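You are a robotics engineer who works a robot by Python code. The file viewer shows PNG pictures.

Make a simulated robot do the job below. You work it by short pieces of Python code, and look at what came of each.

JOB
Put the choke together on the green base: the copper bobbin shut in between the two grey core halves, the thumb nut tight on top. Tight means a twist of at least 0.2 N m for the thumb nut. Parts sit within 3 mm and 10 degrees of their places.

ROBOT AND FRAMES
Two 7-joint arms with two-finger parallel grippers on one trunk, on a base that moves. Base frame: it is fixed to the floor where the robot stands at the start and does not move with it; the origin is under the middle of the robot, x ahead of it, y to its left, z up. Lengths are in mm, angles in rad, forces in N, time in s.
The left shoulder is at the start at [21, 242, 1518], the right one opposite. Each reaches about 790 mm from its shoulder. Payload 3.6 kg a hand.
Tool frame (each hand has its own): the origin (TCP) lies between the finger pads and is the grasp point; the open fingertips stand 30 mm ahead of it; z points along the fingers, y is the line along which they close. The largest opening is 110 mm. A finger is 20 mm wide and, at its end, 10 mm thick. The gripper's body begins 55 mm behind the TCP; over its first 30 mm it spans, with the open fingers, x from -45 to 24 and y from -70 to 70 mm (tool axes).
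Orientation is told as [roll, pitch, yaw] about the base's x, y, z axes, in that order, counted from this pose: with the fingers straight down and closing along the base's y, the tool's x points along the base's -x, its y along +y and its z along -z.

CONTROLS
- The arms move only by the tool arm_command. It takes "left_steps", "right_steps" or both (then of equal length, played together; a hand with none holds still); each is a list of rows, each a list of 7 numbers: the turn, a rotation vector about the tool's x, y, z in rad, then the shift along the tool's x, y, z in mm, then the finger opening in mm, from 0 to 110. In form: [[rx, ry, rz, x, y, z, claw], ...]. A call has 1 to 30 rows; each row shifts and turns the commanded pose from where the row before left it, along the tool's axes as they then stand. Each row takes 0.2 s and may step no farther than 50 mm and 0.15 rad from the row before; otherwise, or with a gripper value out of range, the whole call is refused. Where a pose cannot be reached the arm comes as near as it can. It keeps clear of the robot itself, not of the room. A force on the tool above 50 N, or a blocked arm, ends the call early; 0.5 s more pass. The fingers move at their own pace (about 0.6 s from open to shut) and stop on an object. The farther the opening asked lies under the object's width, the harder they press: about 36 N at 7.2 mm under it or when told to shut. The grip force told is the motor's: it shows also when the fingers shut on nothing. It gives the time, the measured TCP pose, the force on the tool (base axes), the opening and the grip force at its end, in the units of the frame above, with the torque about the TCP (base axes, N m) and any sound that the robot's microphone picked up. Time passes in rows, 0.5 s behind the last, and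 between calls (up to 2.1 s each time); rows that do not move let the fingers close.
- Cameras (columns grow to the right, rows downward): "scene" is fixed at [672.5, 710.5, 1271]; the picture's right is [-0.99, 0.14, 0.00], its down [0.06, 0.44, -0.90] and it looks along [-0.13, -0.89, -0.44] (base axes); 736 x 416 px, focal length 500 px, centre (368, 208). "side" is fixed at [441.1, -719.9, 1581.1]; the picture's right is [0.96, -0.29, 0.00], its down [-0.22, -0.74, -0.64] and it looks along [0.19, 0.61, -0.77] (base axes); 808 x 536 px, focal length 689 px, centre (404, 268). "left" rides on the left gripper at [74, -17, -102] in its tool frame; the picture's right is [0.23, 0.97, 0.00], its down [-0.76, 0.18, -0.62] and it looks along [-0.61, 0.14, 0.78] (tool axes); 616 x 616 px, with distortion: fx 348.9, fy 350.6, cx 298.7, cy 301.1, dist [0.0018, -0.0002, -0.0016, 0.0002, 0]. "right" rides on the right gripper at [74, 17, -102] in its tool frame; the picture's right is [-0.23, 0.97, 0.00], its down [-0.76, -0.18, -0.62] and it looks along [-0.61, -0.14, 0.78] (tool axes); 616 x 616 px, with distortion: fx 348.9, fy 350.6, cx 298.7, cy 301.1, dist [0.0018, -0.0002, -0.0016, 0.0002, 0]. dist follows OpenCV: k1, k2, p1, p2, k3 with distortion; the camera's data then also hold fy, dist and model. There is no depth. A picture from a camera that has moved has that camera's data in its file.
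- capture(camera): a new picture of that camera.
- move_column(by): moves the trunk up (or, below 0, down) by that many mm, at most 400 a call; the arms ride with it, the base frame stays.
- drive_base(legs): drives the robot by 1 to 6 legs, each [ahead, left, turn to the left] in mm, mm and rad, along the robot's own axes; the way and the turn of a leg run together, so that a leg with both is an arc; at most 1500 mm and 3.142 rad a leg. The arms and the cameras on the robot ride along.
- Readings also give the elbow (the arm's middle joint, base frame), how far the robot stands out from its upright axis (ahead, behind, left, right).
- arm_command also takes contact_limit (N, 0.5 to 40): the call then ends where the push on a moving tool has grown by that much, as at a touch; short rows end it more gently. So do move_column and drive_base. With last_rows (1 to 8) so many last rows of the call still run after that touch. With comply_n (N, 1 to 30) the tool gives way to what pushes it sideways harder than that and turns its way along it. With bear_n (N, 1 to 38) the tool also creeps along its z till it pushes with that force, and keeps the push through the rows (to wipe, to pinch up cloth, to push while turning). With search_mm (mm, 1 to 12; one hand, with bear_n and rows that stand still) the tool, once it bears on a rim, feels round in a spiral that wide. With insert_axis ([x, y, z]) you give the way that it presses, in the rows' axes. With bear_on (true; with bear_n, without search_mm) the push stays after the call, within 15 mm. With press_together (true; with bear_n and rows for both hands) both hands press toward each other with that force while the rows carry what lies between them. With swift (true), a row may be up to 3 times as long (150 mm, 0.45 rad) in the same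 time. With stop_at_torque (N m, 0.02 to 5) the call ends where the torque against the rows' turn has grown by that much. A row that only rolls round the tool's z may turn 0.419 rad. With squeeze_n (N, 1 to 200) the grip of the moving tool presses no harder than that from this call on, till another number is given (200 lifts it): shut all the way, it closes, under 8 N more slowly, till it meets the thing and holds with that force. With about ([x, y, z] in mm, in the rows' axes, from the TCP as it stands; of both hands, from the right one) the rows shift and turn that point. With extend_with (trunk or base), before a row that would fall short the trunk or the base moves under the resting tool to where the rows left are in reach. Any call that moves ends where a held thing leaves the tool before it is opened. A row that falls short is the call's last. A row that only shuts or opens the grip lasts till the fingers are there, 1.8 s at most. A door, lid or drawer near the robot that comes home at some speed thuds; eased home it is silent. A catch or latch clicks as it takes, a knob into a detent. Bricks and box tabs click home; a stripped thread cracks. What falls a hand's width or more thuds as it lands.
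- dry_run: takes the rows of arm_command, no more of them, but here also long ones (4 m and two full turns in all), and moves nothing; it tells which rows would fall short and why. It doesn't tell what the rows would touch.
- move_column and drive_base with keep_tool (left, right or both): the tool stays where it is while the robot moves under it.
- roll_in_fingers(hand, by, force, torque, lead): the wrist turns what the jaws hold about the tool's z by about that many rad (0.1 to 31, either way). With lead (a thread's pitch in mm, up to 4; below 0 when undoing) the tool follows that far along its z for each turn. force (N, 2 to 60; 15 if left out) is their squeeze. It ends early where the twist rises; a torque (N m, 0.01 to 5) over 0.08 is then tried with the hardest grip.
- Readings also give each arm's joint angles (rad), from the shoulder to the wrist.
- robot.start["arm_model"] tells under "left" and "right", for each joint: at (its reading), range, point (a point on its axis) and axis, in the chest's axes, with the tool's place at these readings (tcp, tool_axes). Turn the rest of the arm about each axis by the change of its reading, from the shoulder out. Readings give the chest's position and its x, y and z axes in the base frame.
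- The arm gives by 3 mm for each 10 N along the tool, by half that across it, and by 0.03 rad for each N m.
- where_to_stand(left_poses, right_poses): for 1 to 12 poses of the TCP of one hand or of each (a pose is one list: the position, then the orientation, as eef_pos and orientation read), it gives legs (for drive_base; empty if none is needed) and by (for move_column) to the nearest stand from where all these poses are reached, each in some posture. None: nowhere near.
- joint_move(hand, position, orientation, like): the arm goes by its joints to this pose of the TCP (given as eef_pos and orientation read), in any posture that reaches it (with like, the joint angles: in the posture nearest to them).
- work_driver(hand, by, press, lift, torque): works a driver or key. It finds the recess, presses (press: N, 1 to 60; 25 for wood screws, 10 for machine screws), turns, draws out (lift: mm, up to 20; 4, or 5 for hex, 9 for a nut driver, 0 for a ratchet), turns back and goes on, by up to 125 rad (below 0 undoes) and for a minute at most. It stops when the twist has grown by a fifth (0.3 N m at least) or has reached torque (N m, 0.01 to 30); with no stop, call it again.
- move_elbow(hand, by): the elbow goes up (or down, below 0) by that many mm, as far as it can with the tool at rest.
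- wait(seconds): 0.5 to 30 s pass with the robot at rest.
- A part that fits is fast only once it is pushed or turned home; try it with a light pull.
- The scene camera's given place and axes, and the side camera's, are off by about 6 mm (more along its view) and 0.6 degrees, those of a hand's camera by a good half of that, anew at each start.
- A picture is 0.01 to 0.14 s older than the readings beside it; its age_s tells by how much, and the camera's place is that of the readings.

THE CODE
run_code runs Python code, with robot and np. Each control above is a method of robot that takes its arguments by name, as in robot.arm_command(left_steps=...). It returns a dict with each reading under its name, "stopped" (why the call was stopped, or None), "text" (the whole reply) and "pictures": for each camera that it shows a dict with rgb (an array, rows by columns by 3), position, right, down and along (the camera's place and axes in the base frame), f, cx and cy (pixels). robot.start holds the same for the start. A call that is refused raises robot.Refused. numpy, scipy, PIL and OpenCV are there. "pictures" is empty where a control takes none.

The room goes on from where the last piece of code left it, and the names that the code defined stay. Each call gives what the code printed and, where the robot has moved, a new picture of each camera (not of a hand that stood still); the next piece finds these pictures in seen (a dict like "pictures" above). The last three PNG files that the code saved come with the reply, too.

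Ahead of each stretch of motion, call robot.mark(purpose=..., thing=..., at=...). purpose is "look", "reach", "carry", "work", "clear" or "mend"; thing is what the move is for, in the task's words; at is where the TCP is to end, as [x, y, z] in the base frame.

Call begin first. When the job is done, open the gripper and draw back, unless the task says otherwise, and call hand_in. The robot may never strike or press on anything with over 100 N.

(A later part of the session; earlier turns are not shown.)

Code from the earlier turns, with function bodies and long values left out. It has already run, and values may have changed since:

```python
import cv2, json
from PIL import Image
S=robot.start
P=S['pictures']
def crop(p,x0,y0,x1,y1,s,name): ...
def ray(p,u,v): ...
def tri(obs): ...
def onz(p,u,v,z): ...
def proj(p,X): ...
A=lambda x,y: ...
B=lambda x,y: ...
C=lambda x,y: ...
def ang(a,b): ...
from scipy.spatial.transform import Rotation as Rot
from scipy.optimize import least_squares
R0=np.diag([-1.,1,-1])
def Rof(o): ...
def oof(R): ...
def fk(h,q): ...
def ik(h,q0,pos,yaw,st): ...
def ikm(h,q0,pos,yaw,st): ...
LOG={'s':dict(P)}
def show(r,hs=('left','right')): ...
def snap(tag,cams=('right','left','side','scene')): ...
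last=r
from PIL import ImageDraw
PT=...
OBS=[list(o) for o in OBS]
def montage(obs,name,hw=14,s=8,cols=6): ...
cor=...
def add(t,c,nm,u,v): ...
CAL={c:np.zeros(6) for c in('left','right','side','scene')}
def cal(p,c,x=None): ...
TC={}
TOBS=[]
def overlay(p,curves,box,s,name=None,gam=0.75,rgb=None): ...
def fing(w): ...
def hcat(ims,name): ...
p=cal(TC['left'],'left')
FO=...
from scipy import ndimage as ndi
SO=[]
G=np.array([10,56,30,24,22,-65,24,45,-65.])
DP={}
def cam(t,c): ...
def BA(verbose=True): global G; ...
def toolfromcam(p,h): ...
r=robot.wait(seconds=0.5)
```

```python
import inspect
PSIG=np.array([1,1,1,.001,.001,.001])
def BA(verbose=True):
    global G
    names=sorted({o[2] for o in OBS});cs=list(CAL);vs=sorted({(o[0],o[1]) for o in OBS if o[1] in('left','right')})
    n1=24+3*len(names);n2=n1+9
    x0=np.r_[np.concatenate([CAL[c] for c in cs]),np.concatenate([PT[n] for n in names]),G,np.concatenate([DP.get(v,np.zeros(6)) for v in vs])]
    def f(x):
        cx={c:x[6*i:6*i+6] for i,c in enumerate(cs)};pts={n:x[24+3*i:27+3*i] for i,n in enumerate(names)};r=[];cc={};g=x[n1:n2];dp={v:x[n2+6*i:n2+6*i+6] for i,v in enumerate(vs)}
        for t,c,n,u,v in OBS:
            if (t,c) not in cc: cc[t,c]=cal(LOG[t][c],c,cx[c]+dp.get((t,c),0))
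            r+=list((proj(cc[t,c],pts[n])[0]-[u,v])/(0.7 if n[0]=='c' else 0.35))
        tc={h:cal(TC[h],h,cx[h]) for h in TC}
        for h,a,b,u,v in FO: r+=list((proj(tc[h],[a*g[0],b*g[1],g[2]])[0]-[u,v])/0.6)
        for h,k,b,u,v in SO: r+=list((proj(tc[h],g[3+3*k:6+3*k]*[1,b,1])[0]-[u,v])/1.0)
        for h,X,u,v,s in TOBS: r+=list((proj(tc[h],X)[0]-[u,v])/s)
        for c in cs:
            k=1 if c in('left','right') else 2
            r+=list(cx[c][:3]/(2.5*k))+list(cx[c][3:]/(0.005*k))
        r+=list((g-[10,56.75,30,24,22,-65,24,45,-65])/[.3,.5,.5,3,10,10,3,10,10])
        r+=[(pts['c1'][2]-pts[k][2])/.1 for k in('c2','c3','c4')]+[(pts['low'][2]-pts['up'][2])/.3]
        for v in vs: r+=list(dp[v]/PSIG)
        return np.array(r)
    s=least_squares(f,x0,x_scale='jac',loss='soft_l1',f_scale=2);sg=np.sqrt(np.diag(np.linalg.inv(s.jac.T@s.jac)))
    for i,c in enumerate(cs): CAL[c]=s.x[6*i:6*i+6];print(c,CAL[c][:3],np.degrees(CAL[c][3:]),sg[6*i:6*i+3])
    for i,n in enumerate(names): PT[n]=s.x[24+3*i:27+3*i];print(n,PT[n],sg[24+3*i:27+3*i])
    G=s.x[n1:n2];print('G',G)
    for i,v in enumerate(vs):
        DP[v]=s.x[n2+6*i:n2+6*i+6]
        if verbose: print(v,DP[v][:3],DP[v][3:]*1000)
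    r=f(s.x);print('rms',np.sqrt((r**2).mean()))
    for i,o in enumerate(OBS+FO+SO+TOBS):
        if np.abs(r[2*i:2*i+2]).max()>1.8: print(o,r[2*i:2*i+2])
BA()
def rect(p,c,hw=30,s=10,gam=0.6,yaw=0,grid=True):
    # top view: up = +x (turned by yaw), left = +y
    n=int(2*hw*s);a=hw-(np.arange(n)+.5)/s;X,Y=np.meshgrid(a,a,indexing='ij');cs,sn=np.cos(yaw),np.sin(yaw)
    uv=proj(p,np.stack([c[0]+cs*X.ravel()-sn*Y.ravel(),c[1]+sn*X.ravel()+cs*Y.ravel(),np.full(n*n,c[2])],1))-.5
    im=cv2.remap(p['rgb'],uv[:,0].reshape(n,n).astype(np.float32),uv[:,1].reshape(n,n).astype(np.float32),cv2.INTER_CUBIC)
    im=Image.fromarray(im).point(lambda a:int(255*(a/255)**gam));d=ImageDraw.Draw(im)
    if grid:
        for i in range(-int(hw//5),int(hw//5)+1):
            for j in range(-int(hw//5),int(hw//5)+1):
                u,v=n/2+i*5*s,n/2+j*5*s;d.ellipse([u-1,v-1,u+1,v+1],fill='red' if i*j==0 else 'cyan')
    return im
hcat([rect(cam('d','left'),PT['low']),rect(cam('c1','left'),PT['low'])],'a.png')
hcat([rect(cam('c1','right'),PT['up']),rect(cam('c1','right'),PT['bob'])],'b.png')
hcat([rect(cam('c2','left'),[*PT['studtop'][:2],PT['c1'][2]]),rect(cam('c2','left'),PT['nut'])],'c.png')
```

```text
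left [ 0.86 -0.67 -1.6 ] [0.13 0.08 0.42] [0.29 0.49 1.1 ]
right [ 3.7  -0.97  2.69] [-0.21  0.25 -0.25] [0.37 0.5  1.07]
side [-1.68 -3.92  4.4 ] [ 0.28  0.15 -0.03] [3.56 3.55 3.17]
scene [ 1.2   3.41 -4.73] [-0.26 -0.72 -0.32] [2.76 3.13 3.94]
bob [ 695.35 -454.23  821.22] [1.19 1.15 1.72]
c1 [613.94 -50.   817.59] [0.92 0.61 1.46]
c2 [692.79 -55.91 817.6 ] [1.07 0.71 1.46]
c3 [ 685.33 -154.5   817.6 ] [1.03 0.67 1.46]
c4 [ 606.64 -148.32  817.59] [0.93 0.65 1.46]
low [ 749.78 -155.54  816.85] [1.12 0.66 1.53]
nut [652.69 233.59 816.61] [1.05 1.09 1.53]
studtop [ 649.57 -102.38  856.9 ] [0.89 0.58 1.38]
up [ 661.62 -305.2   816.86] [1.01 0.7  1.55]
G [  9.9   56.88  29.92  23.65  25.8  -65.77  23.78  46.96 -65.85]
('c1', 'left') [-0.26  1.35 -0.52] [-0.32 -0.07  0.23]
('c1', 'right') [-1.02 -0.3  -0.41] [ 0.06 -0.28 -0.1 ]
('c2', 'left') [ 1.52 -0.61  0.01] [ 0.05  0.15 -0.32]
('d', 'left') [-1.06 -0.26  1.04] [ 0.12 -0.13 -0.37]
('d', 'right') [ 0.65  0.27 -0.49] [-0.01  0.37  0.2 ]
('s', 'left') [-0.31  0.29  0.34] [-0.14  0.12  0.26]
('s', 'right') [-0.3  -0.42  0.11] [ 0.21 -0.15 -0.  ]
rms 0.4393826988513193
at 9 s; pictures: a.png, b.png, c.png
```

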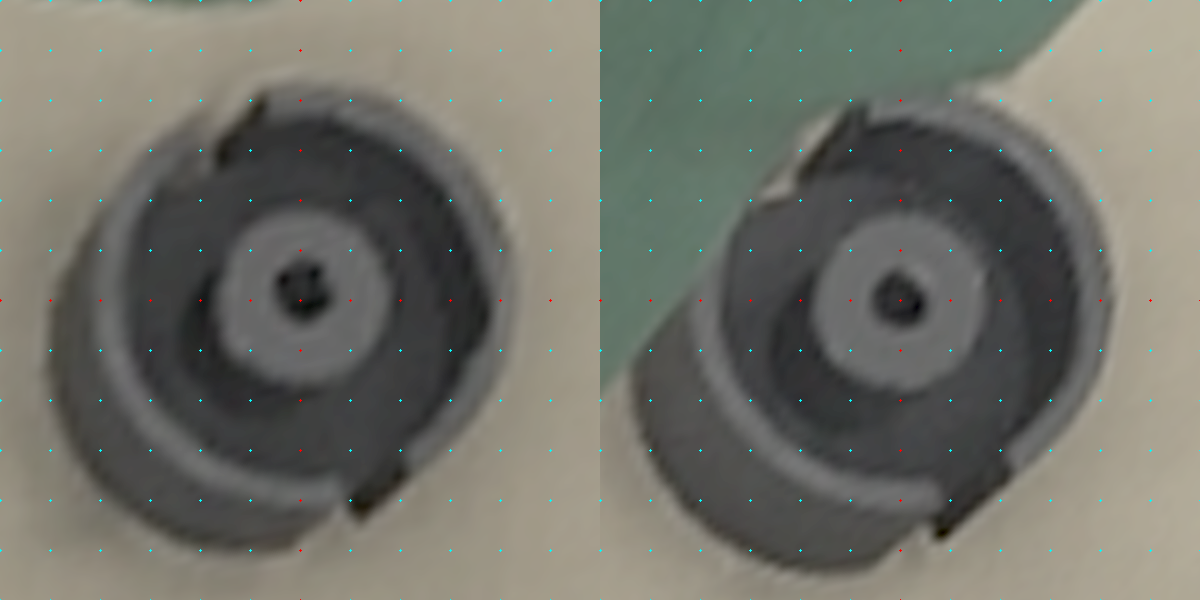

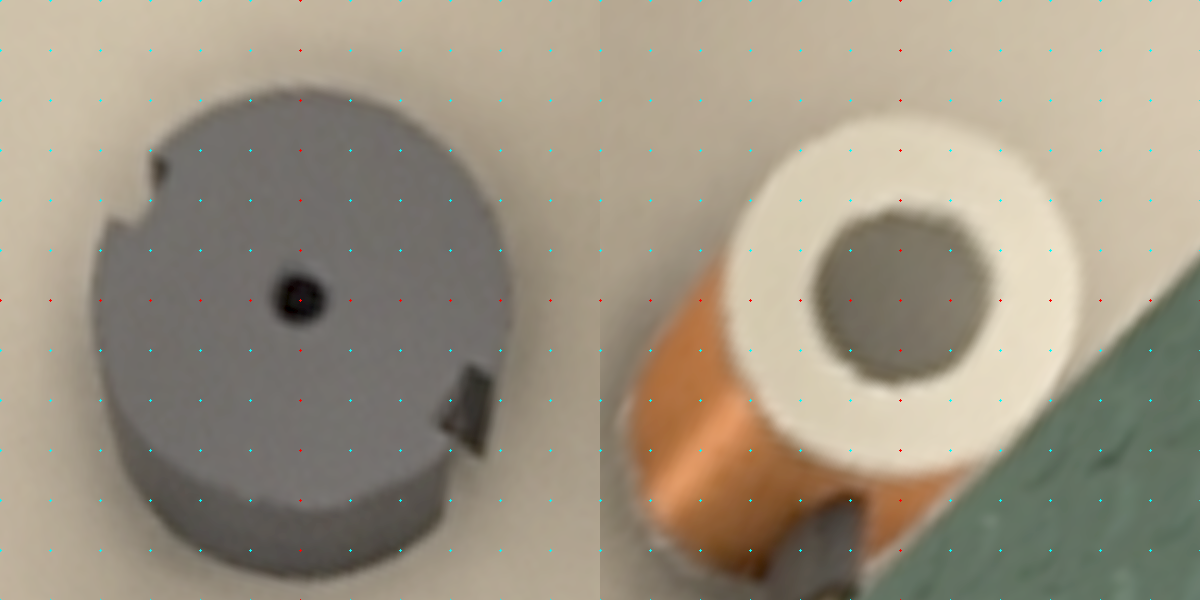

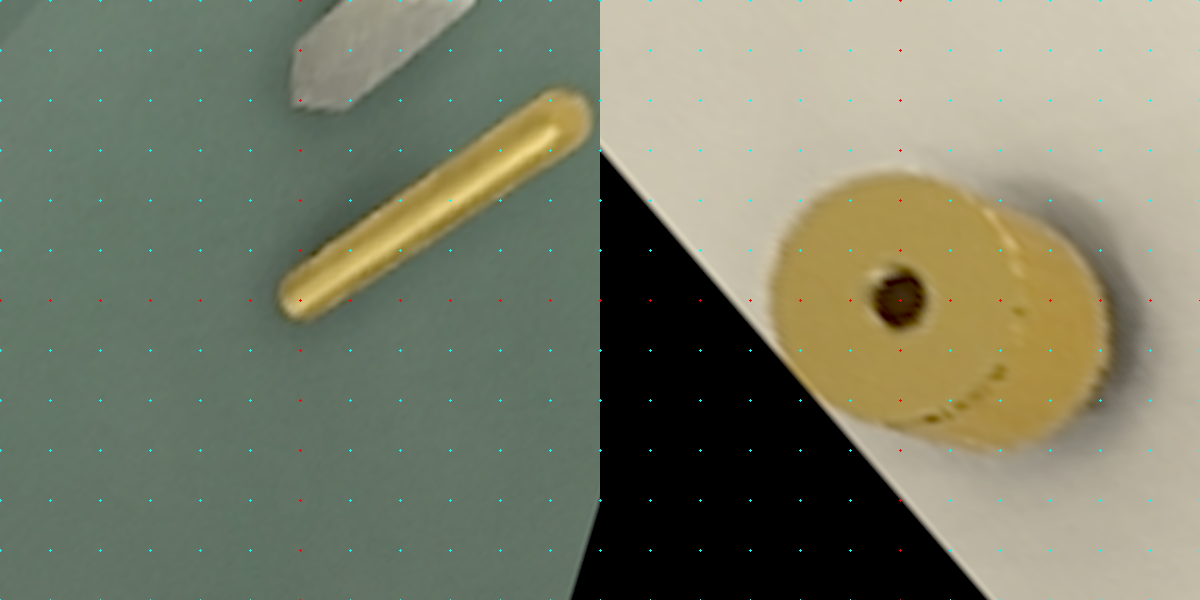

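```python
CMD={'right':dict(p=np.array([593.2,-329.2,933.3]),R=Rof([-0.0005,0.0003,-0.029]),w=110.),'left':dict(p=np.array([648.6,24.0,921.2]),R=Rof([0.001,0,-0.031]),w=110.)}
from scipy.interpolate import PchipInterpolator
def plan(h,wps,yaw=None,w=None,n=None,step=35,ori=None,ease=True,rs=(0,1)):
    c=CMD[h];pts=np.array([c['p']]+[np.array(a,float) for a in wps]);d=np.r_[0,np.cumsum(np.linalg.norm(np.diff(pts,axis=0),axis=1)+1e-6)]
    R1=c['R'] if (yaw is None and ori is None) else Rof(ori if ori is not None else [0,0,yaw]);rv=Rot.from_matrix(c['R'].T@R1).as_rotvec()
    w=c['w'] if w is None else w
    if n is None: n=int(max(2,np.ceil(d[-1]/step*1.3),np.ceil(np.linalg.norm(rv)/0.1/(rs[1]-rs[0]))))
    sp=PchipInterpolator(d/d[-1],pts);t=np.arange(1,n+1)/n
    s=(0.45*t+0.55*(1-np.cos(np.pi*t))/2) if ease else t
    rows=[];p=c['p'];R=c['R']
    for a in s:
        b=np.clip((a-rs[0])/(rs[1]-rs[0]),0,1);p2=sp(min(a,1));R2=c['R']@Rot.from_rotvec(rv*b).as_matrix()
        rows.append([*map(float,Rot.from_matrix(R.T@R2).as_rotvec()),*map(float,R.T@(p2-p)),float(w)]);p,R=p2,R2
    return rows,dict(p=p,R=R,w=w)
HIST=[]
def run(pl,**kw):
    global last
    r=robot.arm_command(**{h+'_steps':v[0] for h,v in pl.items()},**kw);last=r
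    for h,v in pl.items():
        CMD[h]=v[1];print(h,'cmd',v[1]['p'],'read-cmd',np.array(r[h+'_eef_pos'])-v[1]['p'],'ori',(np.array(r[h+'_orientation'])-oof(v[1]['R']))*1000)
        if h in r['pictures']: print('   cam-cmd',toolfromcam(r['pictures'][h],h)[0]-v[1]['p'],'fk-cmd',fkw(r,h)-v[1]['p'])
        HIST.append((h,v[1],{k:a for k,a in r.items() if k!='pictures'}))
    show(r,list(pl));return r
def fkw(r,h): return np.array(r['chest position'])+np.array(r['chest axes']).T@fk(h,r[h+'_joint angles'])[0]
pl={'right':plan('right',[[712,-183,900]],0.365,62,n=8),'left':plan('left',[[640,222,900]],-0.03,45,n=8)}
print(robot.dry_run(right_steps=pl['right'][0],left_steps=pl['left'][0])['text'])
robot.mark(purpose='reach',thing='lower grey core half',at=[749.8,-155.5,835])
r=run(pl);snap('h1');print(r['text'])
```

```text
every row is in reach
right cmd [ 712. -183.  900.] read-cmd [ 0.9 -1.4  1.1] ori [-3.  4. -1.]
left cmd [640. 222. 900.] read-cmd [ 0.9  0.8 -1.4] ori [ 0.  0. -2.]
stopped: None t 11.0
right [712.9, -184.4, 901.1] [-0.003, 0.004, 0.364] [-0.2, 0.2, 0.0] [0.0, -0.01, 0.0] 62.0 0.1 [0.524, -0.009, -0.269, 1.463, 2.306, 2.452, 2.08]
left [640.9, 222.8, 898.6] [0.0, 0.0, -0.032] [-0.4, -0.5, 0.4] [-0.01, 0.01, 0.06] 44.5 0.1 [1.278, 0.89, -1.784, 1.866, 1.581, -1.395, 1.475]
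  left joints allow a turn about the tool's z of [4.363, -1.396]
  right joints allow a turn about the tool's z of [1.047, -5.411]
  robot x, y, heading [237.3, -13.2, -0.032]
  chest position [264.3, -13.6, 1294.2]
t: 11.0
left_eef_pos: [640.9, 222.8, 898.6]
left_orientation: [0.0, 0.0, -0.032]
left_force: [-0.4, -0.5, 0.4]
left_ft_torque: [-0.01, 0.01, 0.06]
left_opening: 44.5
left_finger_force: 0.1
left_joint angles: [1.278, 0.89, -1.784, 1.866, 1.581, -1.395, 1.475]
left_elbow: [502.8, 448.1, 1207.9]
right_eef_pos: [712.9, -184.4, 901.1]
right_orientation: [-0.003, 0.004, 0.364]
right_force: [-0.2, 0.2, 0.0]
right_ft_torque: [0.0, -0.01, 0.0]
right_opening: 62.0
right_finger_force: 0.1
right_joint angles: [0.524, -0.009, -0.269, 1.463, 2.306, 2.452, 2.08]
right_elbow: [441.6, -252.9, 1023.0]
left joints allow a turn about the tool's z of: [4.363, -1.396]
right joints allow a turn about the tool's z of: [1.047, -5.411]
trunk travel left (down, up): [-407.0, 356.0]
robot x, y, heading: [237.3, -13.2, -0.032]
stands out: [537.0, 278.0, 536.0, 296.0]
chest position: [264.3, -13.6, 1294.2]
chest axes: [[0.9971, -0.0307, -0.0694], [0.0307, 0.9995, 0.0], [0.0693, -0.0021, 0.9976]]
at 11 s; pictures: scene, right, left, side
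```

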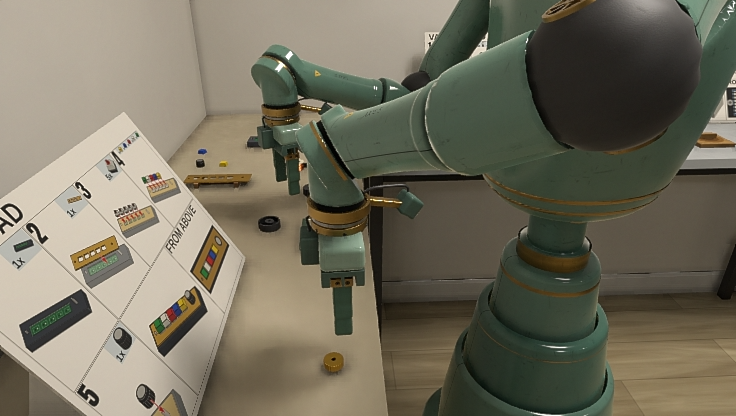

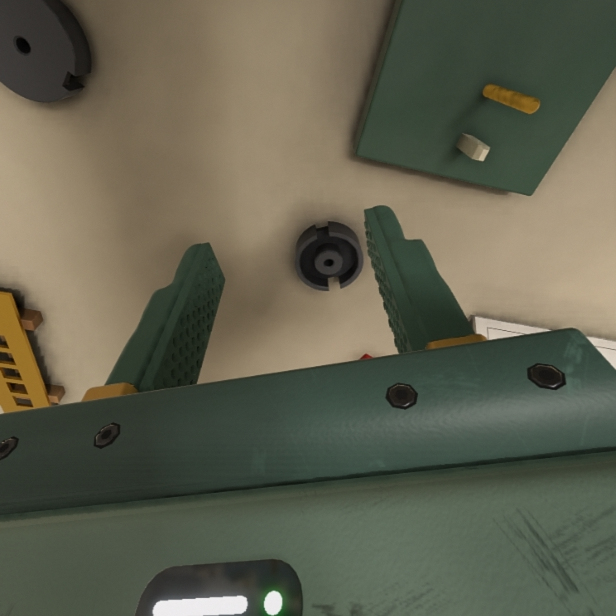

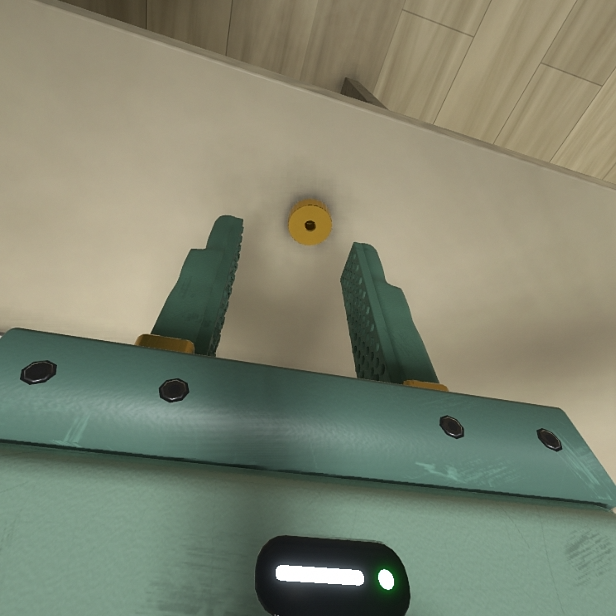

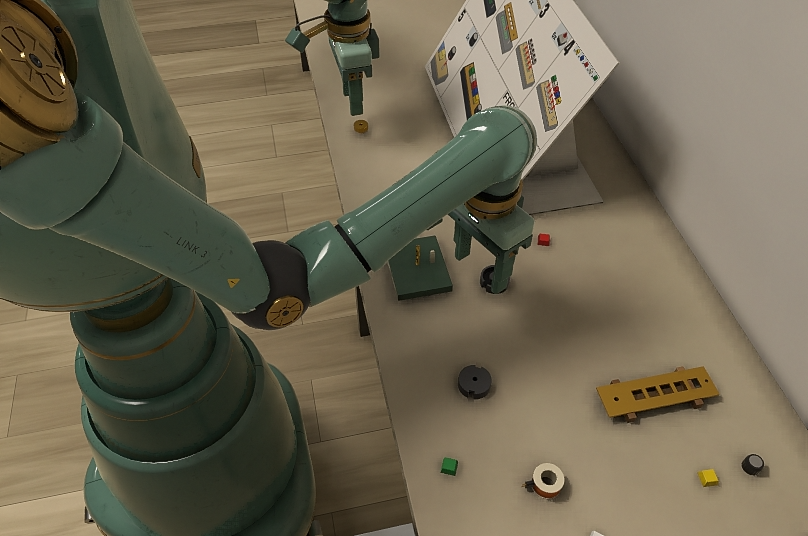

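```python
LOG['h1'].update({k:seen[k] for k in('right','left')})
new=[['h1','right','low',329.3,262.7],['h1','right','up',23.5,45.5],['h1','right','studtop',531.5,106],['h1','right','c2',531,195],['h1','right','c3',358,156],['h1','left','nut',310.3,225.8]]
montage(new,'a.png',hw=16,s=12,cols=3)
for o in new: print(o,proj(cam(*o[:2]),PT[o[2]]))
for h in('left','right'): a,b=toolfromcam(seen[h],h);print(a-CMD[h]['p'],oof(b),fkw(last,h)-CMD[h]['p'])
crop(seen['right'],445,70,555,175,10,'b.png')
```

```text
['h1', 'right', 'low', 329.3, 262.7] [[327.52 262.08]]
['h1', 'right', 'up', 23.5, 45.5] [[19.63 41.24]]
['h1', 'right', 'studtop', 531.5, 106] [[532.26 105.21]]
['h1', 'right', 'c2', 531, 195] [[530.26 195.65]]
['h1', 'right', 'c3', 358, 156] [[354.52 154.12]]
['h1', 'left', 'nut', 310.3, 225.8] [[310.31 226.5 ]]
[ 0.53  0.16 -1.57] [ 0.    0.   -0.03] [ 0.75  1.1  -0.22]
[0.09 0.71 0.58] [-0.    0.    0.37] [ 0.22 -0.42  1.99]
at 11 s; pictures: a.png, b.png
```

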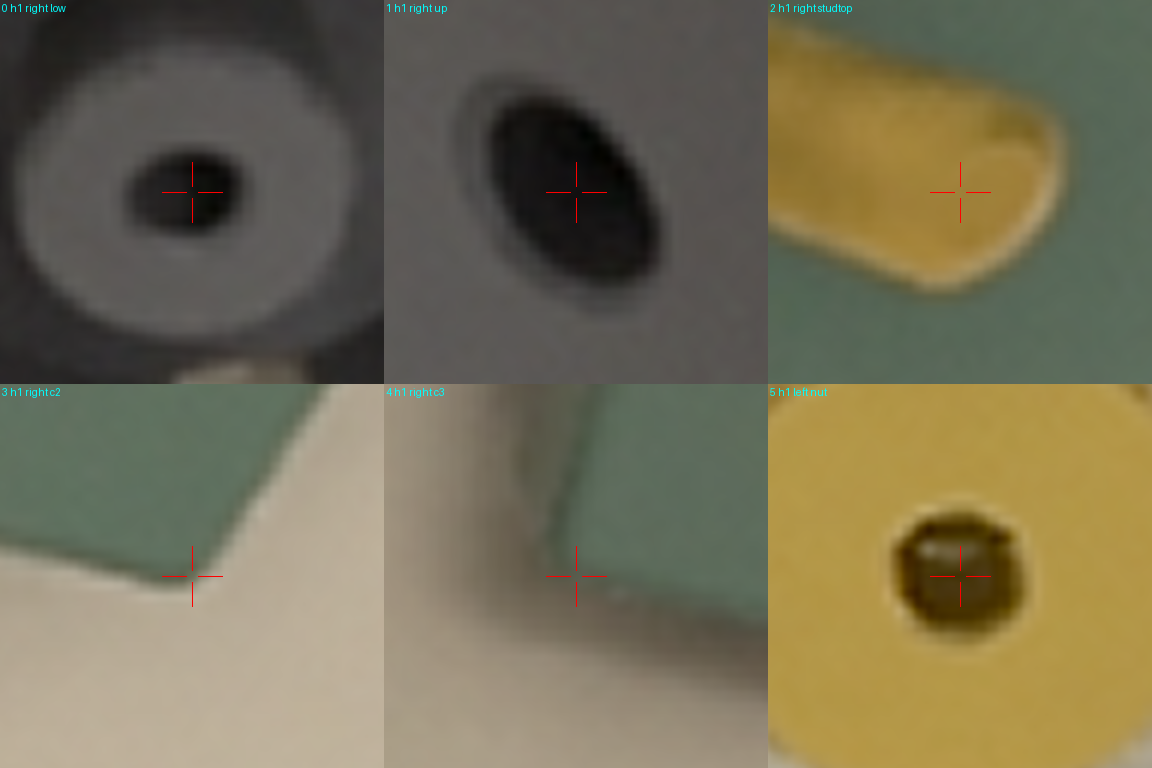

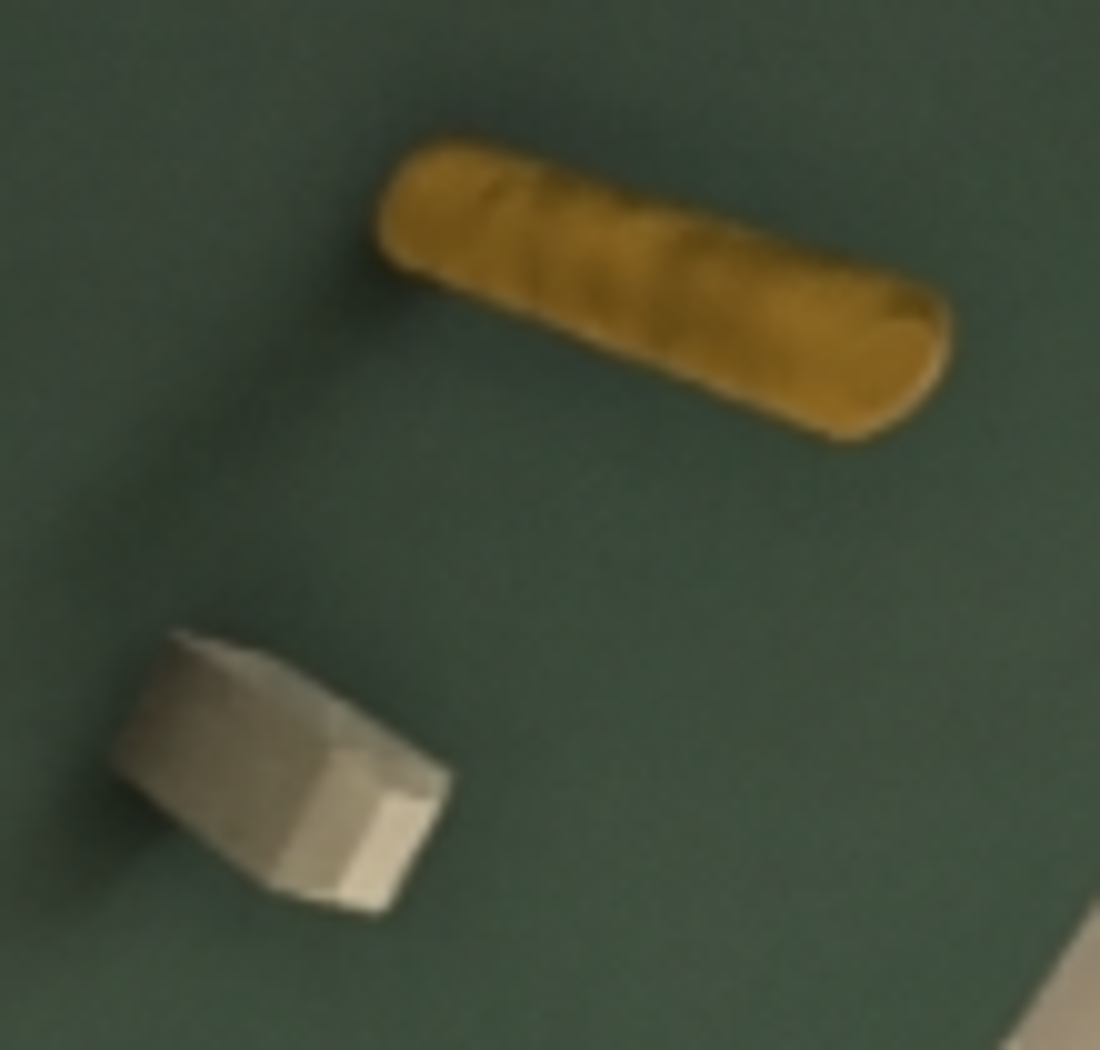

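```python
for o,(a,b) in zip(new,[(-.6,0),(-.6,0),(1.6,1.2),(0,1.4),(-2.2,0.6),(0,-.2)]): o[3]+=a;o[4]+=b;OBS.append(o)
add('h1','right','keytop',445+39.2,70+85.2);add('c2','left','keytop',10+523/12,130+842/12);add('c1','left','keytop',55+381/5,15+640/5)
BA()
hcat([rect(cam('h1','right'),PT['low'],yaw=0.365,hw=35),rect(cam('h1','right'),PT['up'],yaw=0.986,hw=30)],'a.png')
def circ(c,r,dz=0,n=60): t=np.linspace(0,2*np.pi,n,endpoint=False);return np.stack([c[0]+r*np.cos(t),c[1]+r*np.sin(t),np.full(n,c[2]+dz)],1)
hcat([overlay(cam('h1','right'),[circ(PT['low'],21.1),circ(PT['low'],21.1,-14.7)],(285,210,375,300),7),overlay(cam('c2','left'),[circ(PT['nut'],12.5),circ(PT['nut'],12.5,-14)],(550,210,630,290),7)],'b.png')
```

```text
left [ 0.71 -0.72 -1.61] [0.13 0.13 0.39] [0.26 0.46 1.1 ]
right [ 3.79 -1.07  2.64] [-0.25  0.22 -0.22] [0.32 0.46 1.07]
side [-0.94 -4.17  3.38] [ 0.27  0.11 -0.07] [3.48 3.41 2.88]
scene [ 1.77  3.53 -4.56] [-0.26 -0.77 -0.39] [2.74 3.   3.71]
bob [ 695.91 -454.5   820.94] [1.07 0.99 1.55]
c1 [614.04 -49.88 817.41] [0.81 0.54 1.32]
c2 [692.88 -55.68 817.42] [0.89 0.59 1.32]
c3 [ 685.81 -154.24  817.42] [0.87 0.55 1.32]
c4 [ 606.86 -148.14  817.41] [0.83 0.58 1.32]
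keytop [ 671.19 -103.67  841.61] [0.81 0.49 1.27]
low [ 750.03 -155.33  816.5 ] [0.95 0.54 1.32]
nut [652.47 233.77 816.57] [0.91 0.79 1.42]
studtop [ 649.71 -102.2   856.81] [0.78 0.48 1.24]
up [ 662.27 -305.18  816.47] [0.85 0.62 1.33]
G [  9.91  56.89  29.92  23.54  25.89 -65.66  23.67  47.11 -65.74]
('c1', 'left') [-0.12  1.23 -0.33] [-0.35 -0.07  0.23]
('c1', 'right') [-0.89 -0.12 -0.35] [ 0.02 -0.21 -0.14]
('c2', 'left') [ 1.58 -0.63  0.13] [ 0.14  0.3  -0.32]
('d', 'left') [-1.03 -0.31  1.15] [ 0.12 -0.09 -0.42]
('d', 'right') [ 0.75  0.38 -0.66] [-0.16  0.59 -0.23]
('h1', 'left') [0.17 0.31 0.06] [-0.06  0.03  0.01]
('h1', 'right') [-0.54 -0.41 -0.43] [ 0.09 -0.4   0.62]
('s', 'left') [-0.46  0.22  0.39] [-0.09  0.06  0.16]
('s', 'right') [-0.11 -0.52  0.1 ] [ 0.25 -0.06 -0.02]
rms 0.44688308915727026
at 11 s; pictures: a.png, b.png
```

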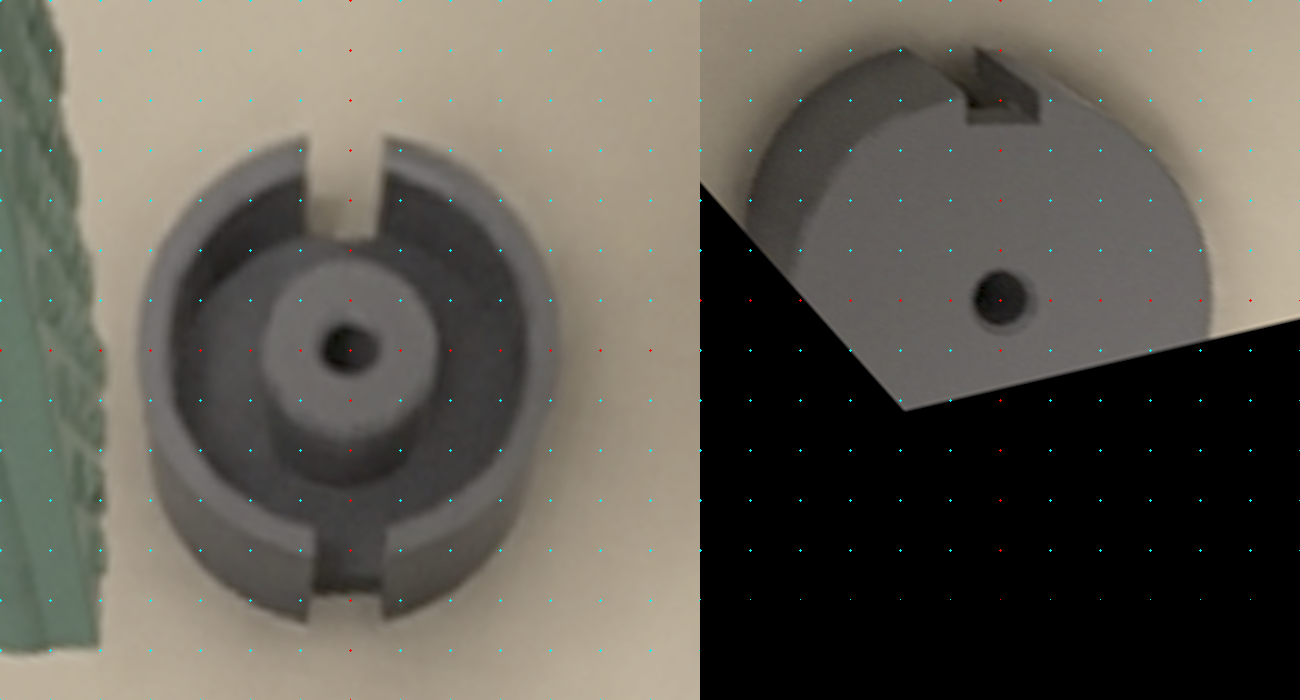

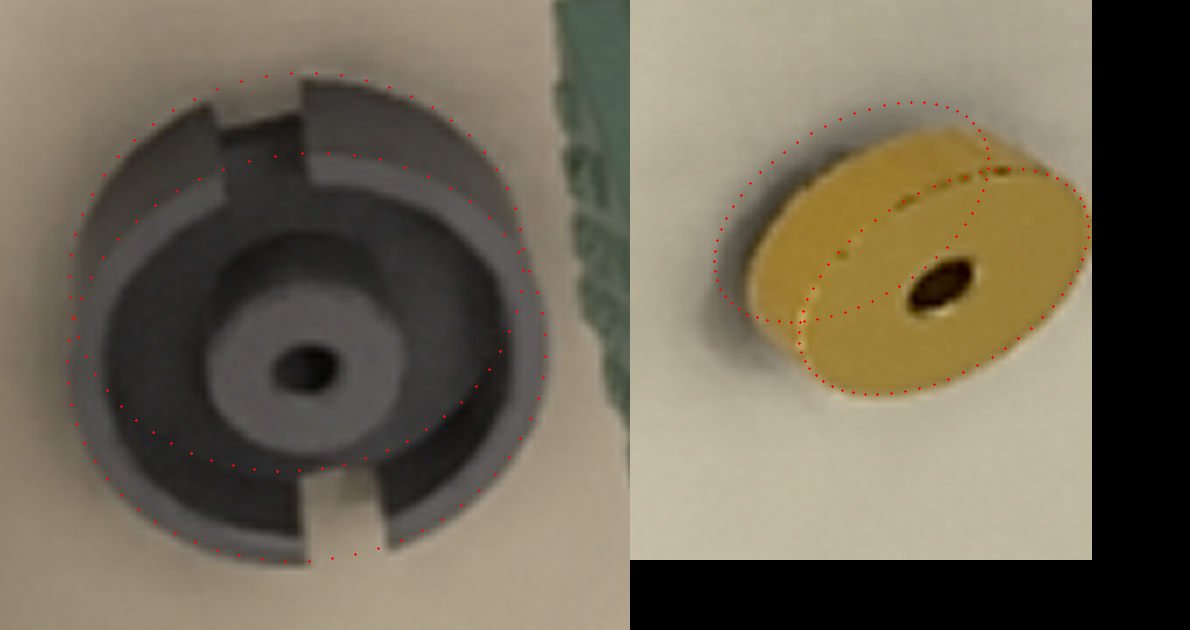

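```python
robot.mark(purpose='reach',thing='lower grey core half',at=[750,-155.3,835])
r=run({'right':plan('right',[[747,-157.5,866],[749.8,-155.2,834.5]],0.375,62,n=7)});snap('g1',('right',))
def tcam(h,tag): q=cal(TC[h],h);q['rgb']=LOG[tag][h]['rgb'];return q
def down(h,tag):
    # camera in a frame at the TCP with axes like the base's at yaw 0 (x ahead, z up)
    q=tcam(h,tag)
    for k in('position','right','down','along'): q[k]=R0@q[k]
    return q
p=down('right','g1')
hcat([rect(p,[0,0,-18.5],hw=35),overlay(p,[circ([0,0,-18.5],21.1),circ([0,0,-18.5],21.1,-14.7),circ([0,0,-18.5],8.7)],(225,185,365,325),5)],'a.png')
```

```text
right cmd [ 749.8 -155.2  834.5] read-cmd [-0.3  0.1  0.3] ori [-4. -2. -1.]
stopped: None t 12.9
right [749.5, -155.1, 834.8] [-0.004, -0.002, 0.374] [0.0, -0.2, 0.2] [-0.01, -0.01, 0.01] 62.0 0.1 [0.623, -0.202, -0.073, 1.019, 2.377, 1.937, 2.276]
  right joints allow a turn about the tool's z of [0.698, -5.411]
  robot x, y, heading [237.3, -13.2, -0.032]
  chest position [264.3, -13.6, 1294.2]
at 13 s; pictures: scene, right, side, a.png
```

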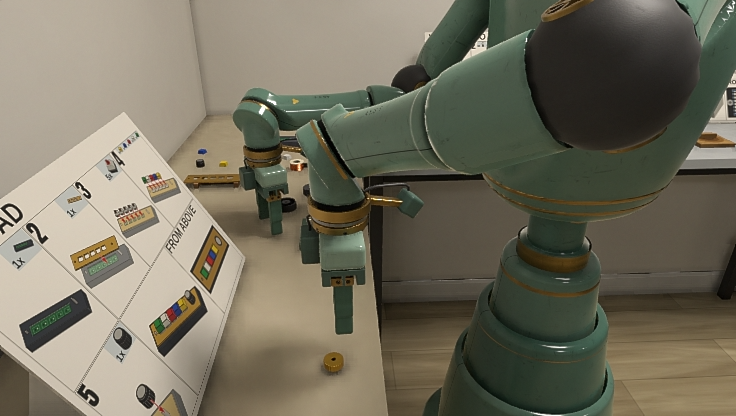

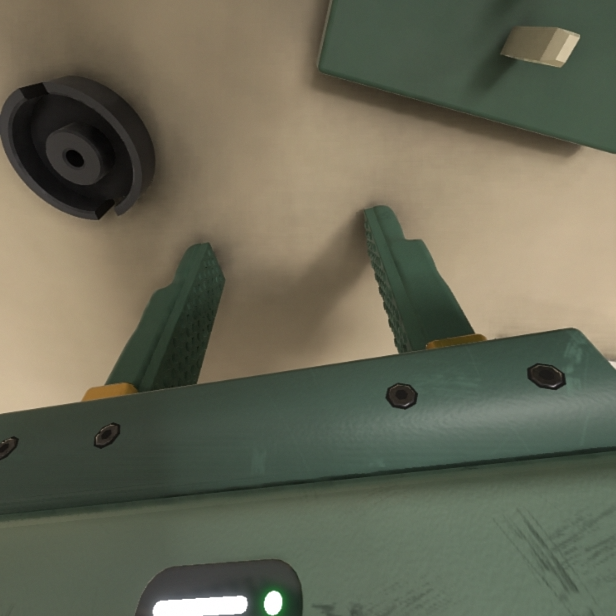

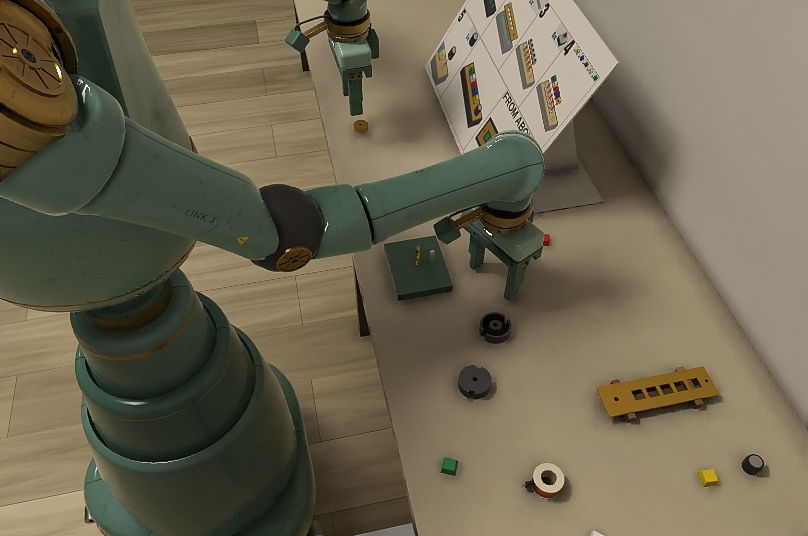

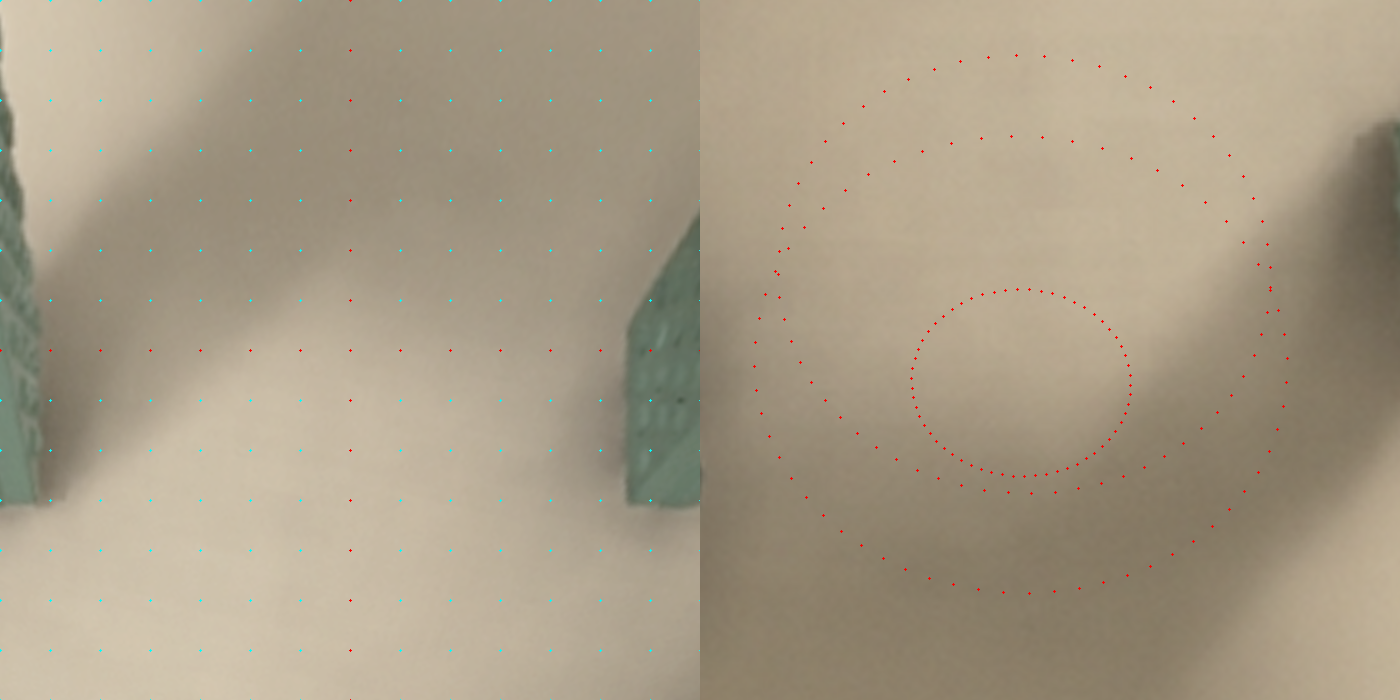

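```python
print(last['text'])
snap('g1b')
add('g1','right','c3',320.5,71.5);add('g1','right','keytop',568.5,50)
print(proj(cam('g1','right'),[PT['c3'],PT['keytop']]))
X=onz(cam('g1b','right'),74.5,157.5,816.5);print(X,onz(cam('g1b','side'),495.5,324.5,816.5))
hcat([rect(cam('g1b','right'),X,hw=35),rect(cam('g1b','side'),X,hw=30)],'a.png')
montage(OBS[-2:]+[['g1','right','low2',74.5,157.5],['g1b','right','low2',74.5,157.5]],'b.png',hw=24,s=7,cols=4)
Image.fromarray(np.clip(np.abs(LOG['g1b']['side']['rgb'].astype(int)-P['side']['rgb'])*3,0,255).astype(np.uint8)).save('c.png')
```

```text
t: 12.9
left_eef_pos: [641.3, 221.1, 899.6]
left_orientation: [0.001, 0.0, -0.03]
left_force: [0.4, 0.1, -0.1]
left_ft_torque: [-0.01, 0.03, 0.02]
left_opening: 44.5
left_finger_force: 0.0
left_joint angles: [1.279, 0.89, -1.784, 1.869, 1.58, -1.398, 1.48]
left_elbow: [502.8, 448.1, 1207.9]
right_eef_pos: [749.5, -155.1, 834.8]
right_orientation: [-0.004, -0.002, 0.374]
right_force: [0.0, -0.2, 0.2]
right_ft_torque: [-0.01, -0.01, 0.01]
right_opening: 62.0
right_finger_force: 0.1
right_joint angles: [0.623, -0.202, -0.073, 1.019, 2.377, 1.937, 2.276]
right_elbow: [467.2, -196.8, 1048.0]
right joints allow a turn about the tool's z of: [0.698, -5.411]
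trunk travel left (down, up): [-407.0, 356.0]
robot x, y, heading: [237.3, -13.2, -0.032]
stands out: [569.0, 278.0, 537.0, 305.0]
chest position: [264.3, -13.6, 1294.2]
chest axes: [[0.9971, -0.0306, -0.0694], [0.0307, 0.9995, -0.0001], [0.0693, -0.002, 0.9976]]
[[319.24  65.81]
 [575.18  37.52]]
[ 721.81 -227.95  816.5 ] [ 718.95 -233.98  816.5 ]
at 13 s; pictures: a.png, b.png, c.png
```

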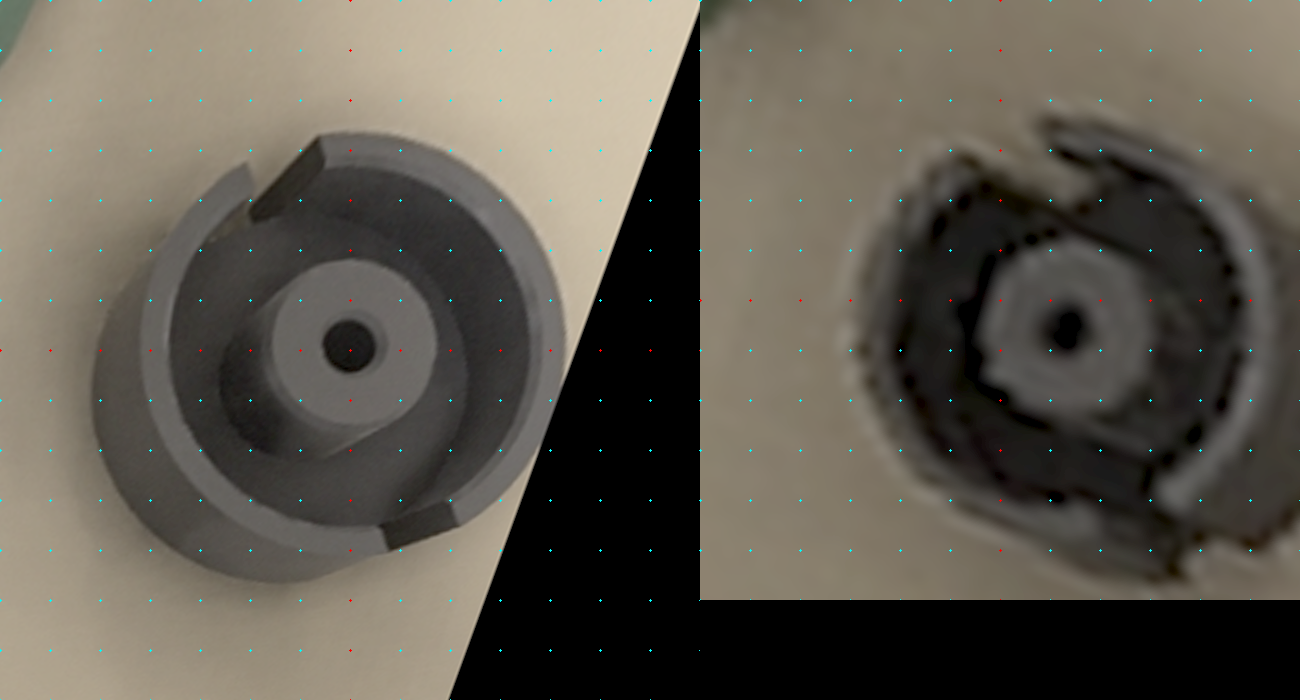

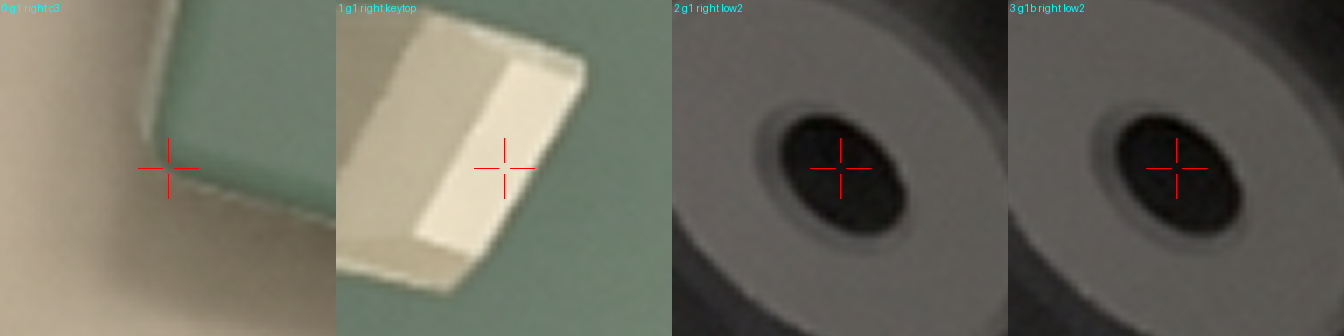

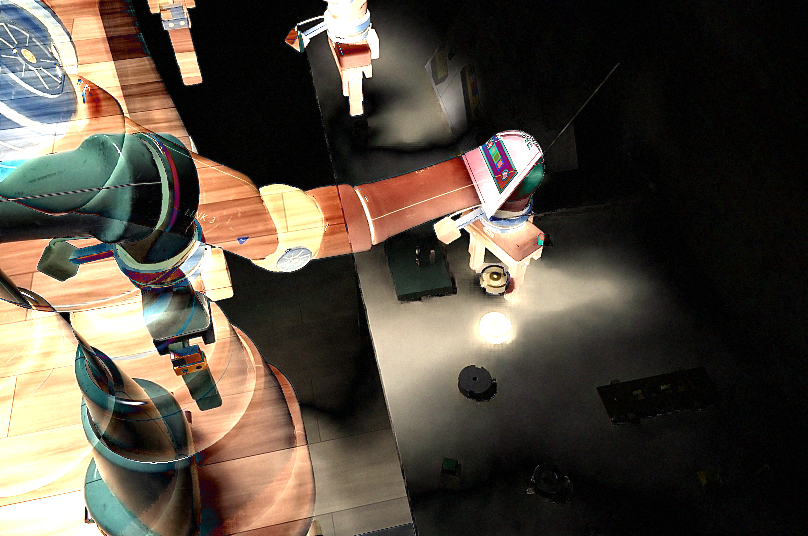

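```python
a,b=toolfromcam(LOG['g1']['right'],'right');print(a-CMD['right']['p'],oof(b)*1000,fkw(last,'right')-CMD['right']['p'])
OBS[-1][3:]=[568.5-1.3,50-1.4];OBS[-2][3:]=[320.5-.3,71.5]
PT['low2']=X.copy();add('g1','right','low2',73.8,157.7)
BA()
hcat([overlay(LOG[t]['side'],[],(375,225,520,410),4.5) for t in('s','g1b')],'a.png')
for nm,bx in dict(base=(400,240,445,272),up=(462,367,490,392),yel=(590,355,730,430),bob=(525,458,572,503),board=(560,20,640,110),green=(435,452,465,482)).items():
    g=[cv2.cvtColor(LOG[t]['side']['rgb'],cv2.COLOR_RGB2GRAY).astype(np.float32)[bx[1]:bx[3],bx[0]:bx[2]] for t in('s','h1','g1b')]
    out=[]
    for k in(1,2):
        try: out.append(cv2.findTransformECC(g[0],g[k],np.eye(2,3,dtype=np.float32),cv2.MOTION_TRANSLATION)[1][:,2])
        except Exception as e: out.append(None)
    print(nm,out)
```

```text
[ 1.44  1.3  -0.4 ] [ -5.78  -1.34 372.82] [-0.36  0.73  1.38]
left [ 0.7  -0.76 -1.54] [0.11 0.14 0.39] [0.26 0.45 1.09]
right [ 3.75 -1.12  2.68] [-0.27  0.23 -0.24] [0.31 0.45 1.06]
side [-0.57 -3.86  2.92] [ 0.28  0.11 -0.08] [3.47 3.37 2.84]
scene [ 1.68  3.93 -4.7 ] [-0.26 -0.78 -0.39] [2.74 3.01 3.74]
bob [ 696.36 -454.75  820.51] [1.03 0.94 1.52]
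c1 [614.36 -49.72 817.02] [0.77 0.51 1.28]
c2 [693.28 -55.59 817.02] [0.84 0.56 1.28]
c3 [ 685.96 -154.16  817.04] [0.8  0.48 1.28]
c4 [ 607.18 -148.09  817.02] [0.78 0.54 1.28]
keytop [ 671.67 -103.6   841.07] [0.76 0.46 1.23]
low [ 750.51 -155.29  816.03] [0.89 0.49 1.28]
low2 [ 719.12 -226.5   821.35] [ 6282835.09  9218381.36 16002564.78]
nut [652.75 234.06 816.29] [0.88 0.78 1.4 ]
studtop [ 650.08 -102.12  856.35] [0.73 0.44 1.2 ]
up [ 662.68 -305.25  815.99] [0.81 0.58 1.29]
G [  9.9   56.86  29.92  23.57  25.87 -65.62  23.67  47.09 -65.68]
('c1', 'left') [-0.01  1.35 -0.15] [-0.36 -0.05  0.22]
('c1', 'right') [-0.92 -0.1  -0.2 ] [ 0.02 -0.2  -0.2 ]
('c2', 'left') [ 1.73 -0.54  0.42] [ 0.12  0.31 -0.33]
('d', 'left') [-0.95 -0.2   1.25] [ 0.08 -0.07 -0.42]
('d', 'right') [ 0.73  0.45 -0.42] [-0.18  0.51 -0.18]
('g1', 'right') [-0.26 -0.37 -1.83] [ 0.    0.14 -0.22]
('h1', 'left') [0.37 0.45 0.08] [-0.09  0.07  0.02]
('h1', 'right') [-0.58 -0.32  0.  ] [ 0.09 -0.47  0.81]
('s', 'left') [-0.38  0.19  0.44] [-0.08  0.1   0.19]
('s', 'right') [-0.21 -0.63  0.13] [ 0.3  -0.11 -0.02]
rms 0.46725296417135076
base [array([0.25, 0.3 ], dtype=float32), array([-0.1 ,  0.44], dtype=float32)]
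up [array([ 0.32, -0.32], dtype=float32), array([ 0.05, -0.01], dtype=float32)]
yel [array([-0.11, -0.04], dtype=float32), array([-0.11, -0.01], dtype=float32)]
bob [array([ 0.03, -0.02], dtype=float32), array([ 0.  , -0.02], dtype=float32)]
board [array([-0.03, -0.05], dtype=float32), array([-0.04, -0.04], dtype=float32)]
green [array([-0.09, -0.16], dtype=float32), array([-0.14, -0.18], dtype=float32)]
at 13 s; pictures: a.png
```

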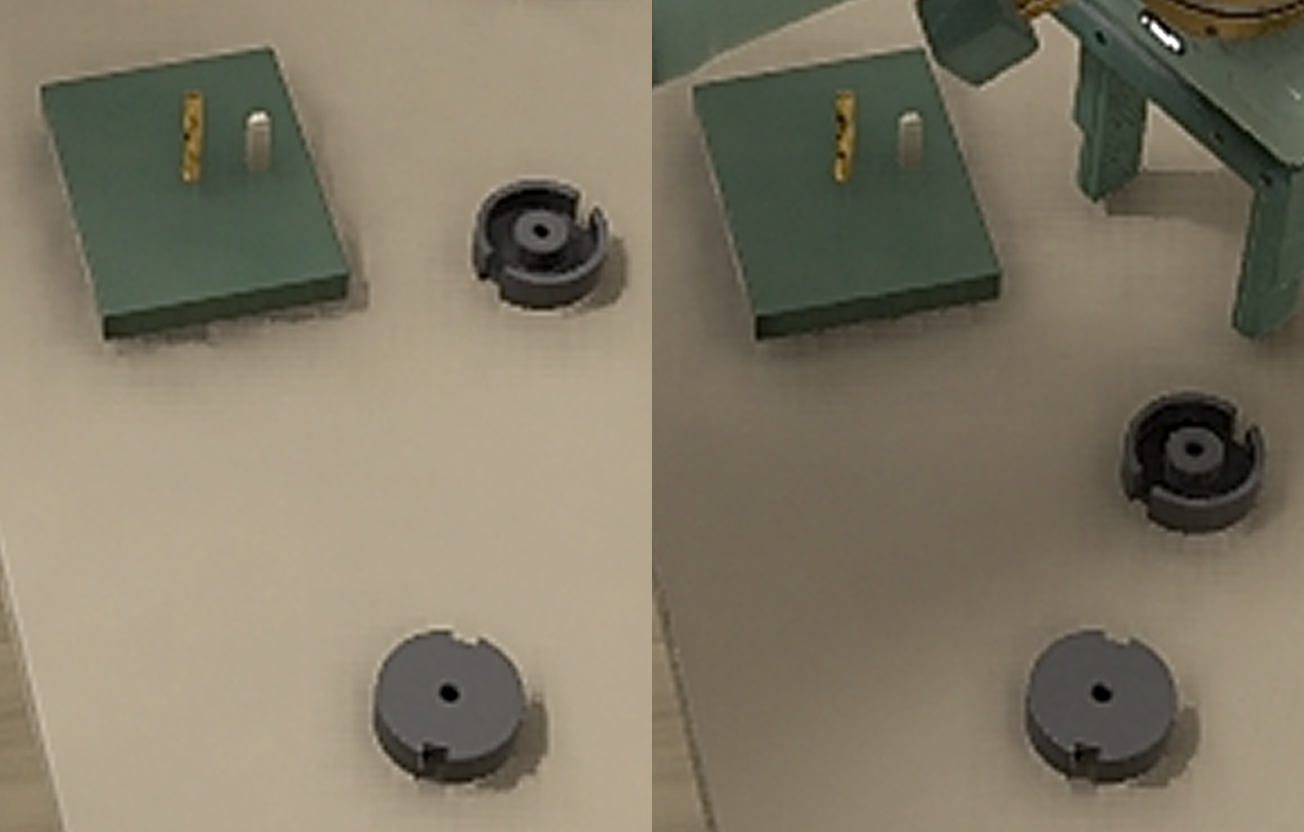

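```python
print(onz(cam('g1','right'),73.8,157.7,816),onz(cam('g1b','side'),495.4,325,816),onz(cam('s','side'),495.2,276.3,816))
def tool(tag,h):
    q=cam(tag,h);t=cal(TC[h],h);Rc=np.array([q['right'],q['down'],q['along']]).T;Rt=np.array([t['right'],t['down'],t['along']]).T
    R=Rc@np.linalg.inv(Rt);return q['position']-R@t['position'],R
print(tool('g1','right')[0],CMD['right']['p'],tool('h1','right')[0])
X=onz(cam('g1','right'),73.8,157.7,816)
hcat([rect(cam('g1','right'),X,hw=30,yaw=0.35),overlay(cam('g1','right'),[circ(X,21.1),circ(X,21.1,-14.7),circ(X,8.7)],(0,65,165,230),4)],'a.png')
```

```text
[ 721.23 -229.6   816.  ] [ 718.97 -234.71  816.  ] [ 750.39 -155.13  816.  ]
[ 749.85 -154.34  835.3 ] [ 749.8 -155.2  834.5] [ 711.92 -182.95  900.37]
at 13 s; pictures: a.png
```

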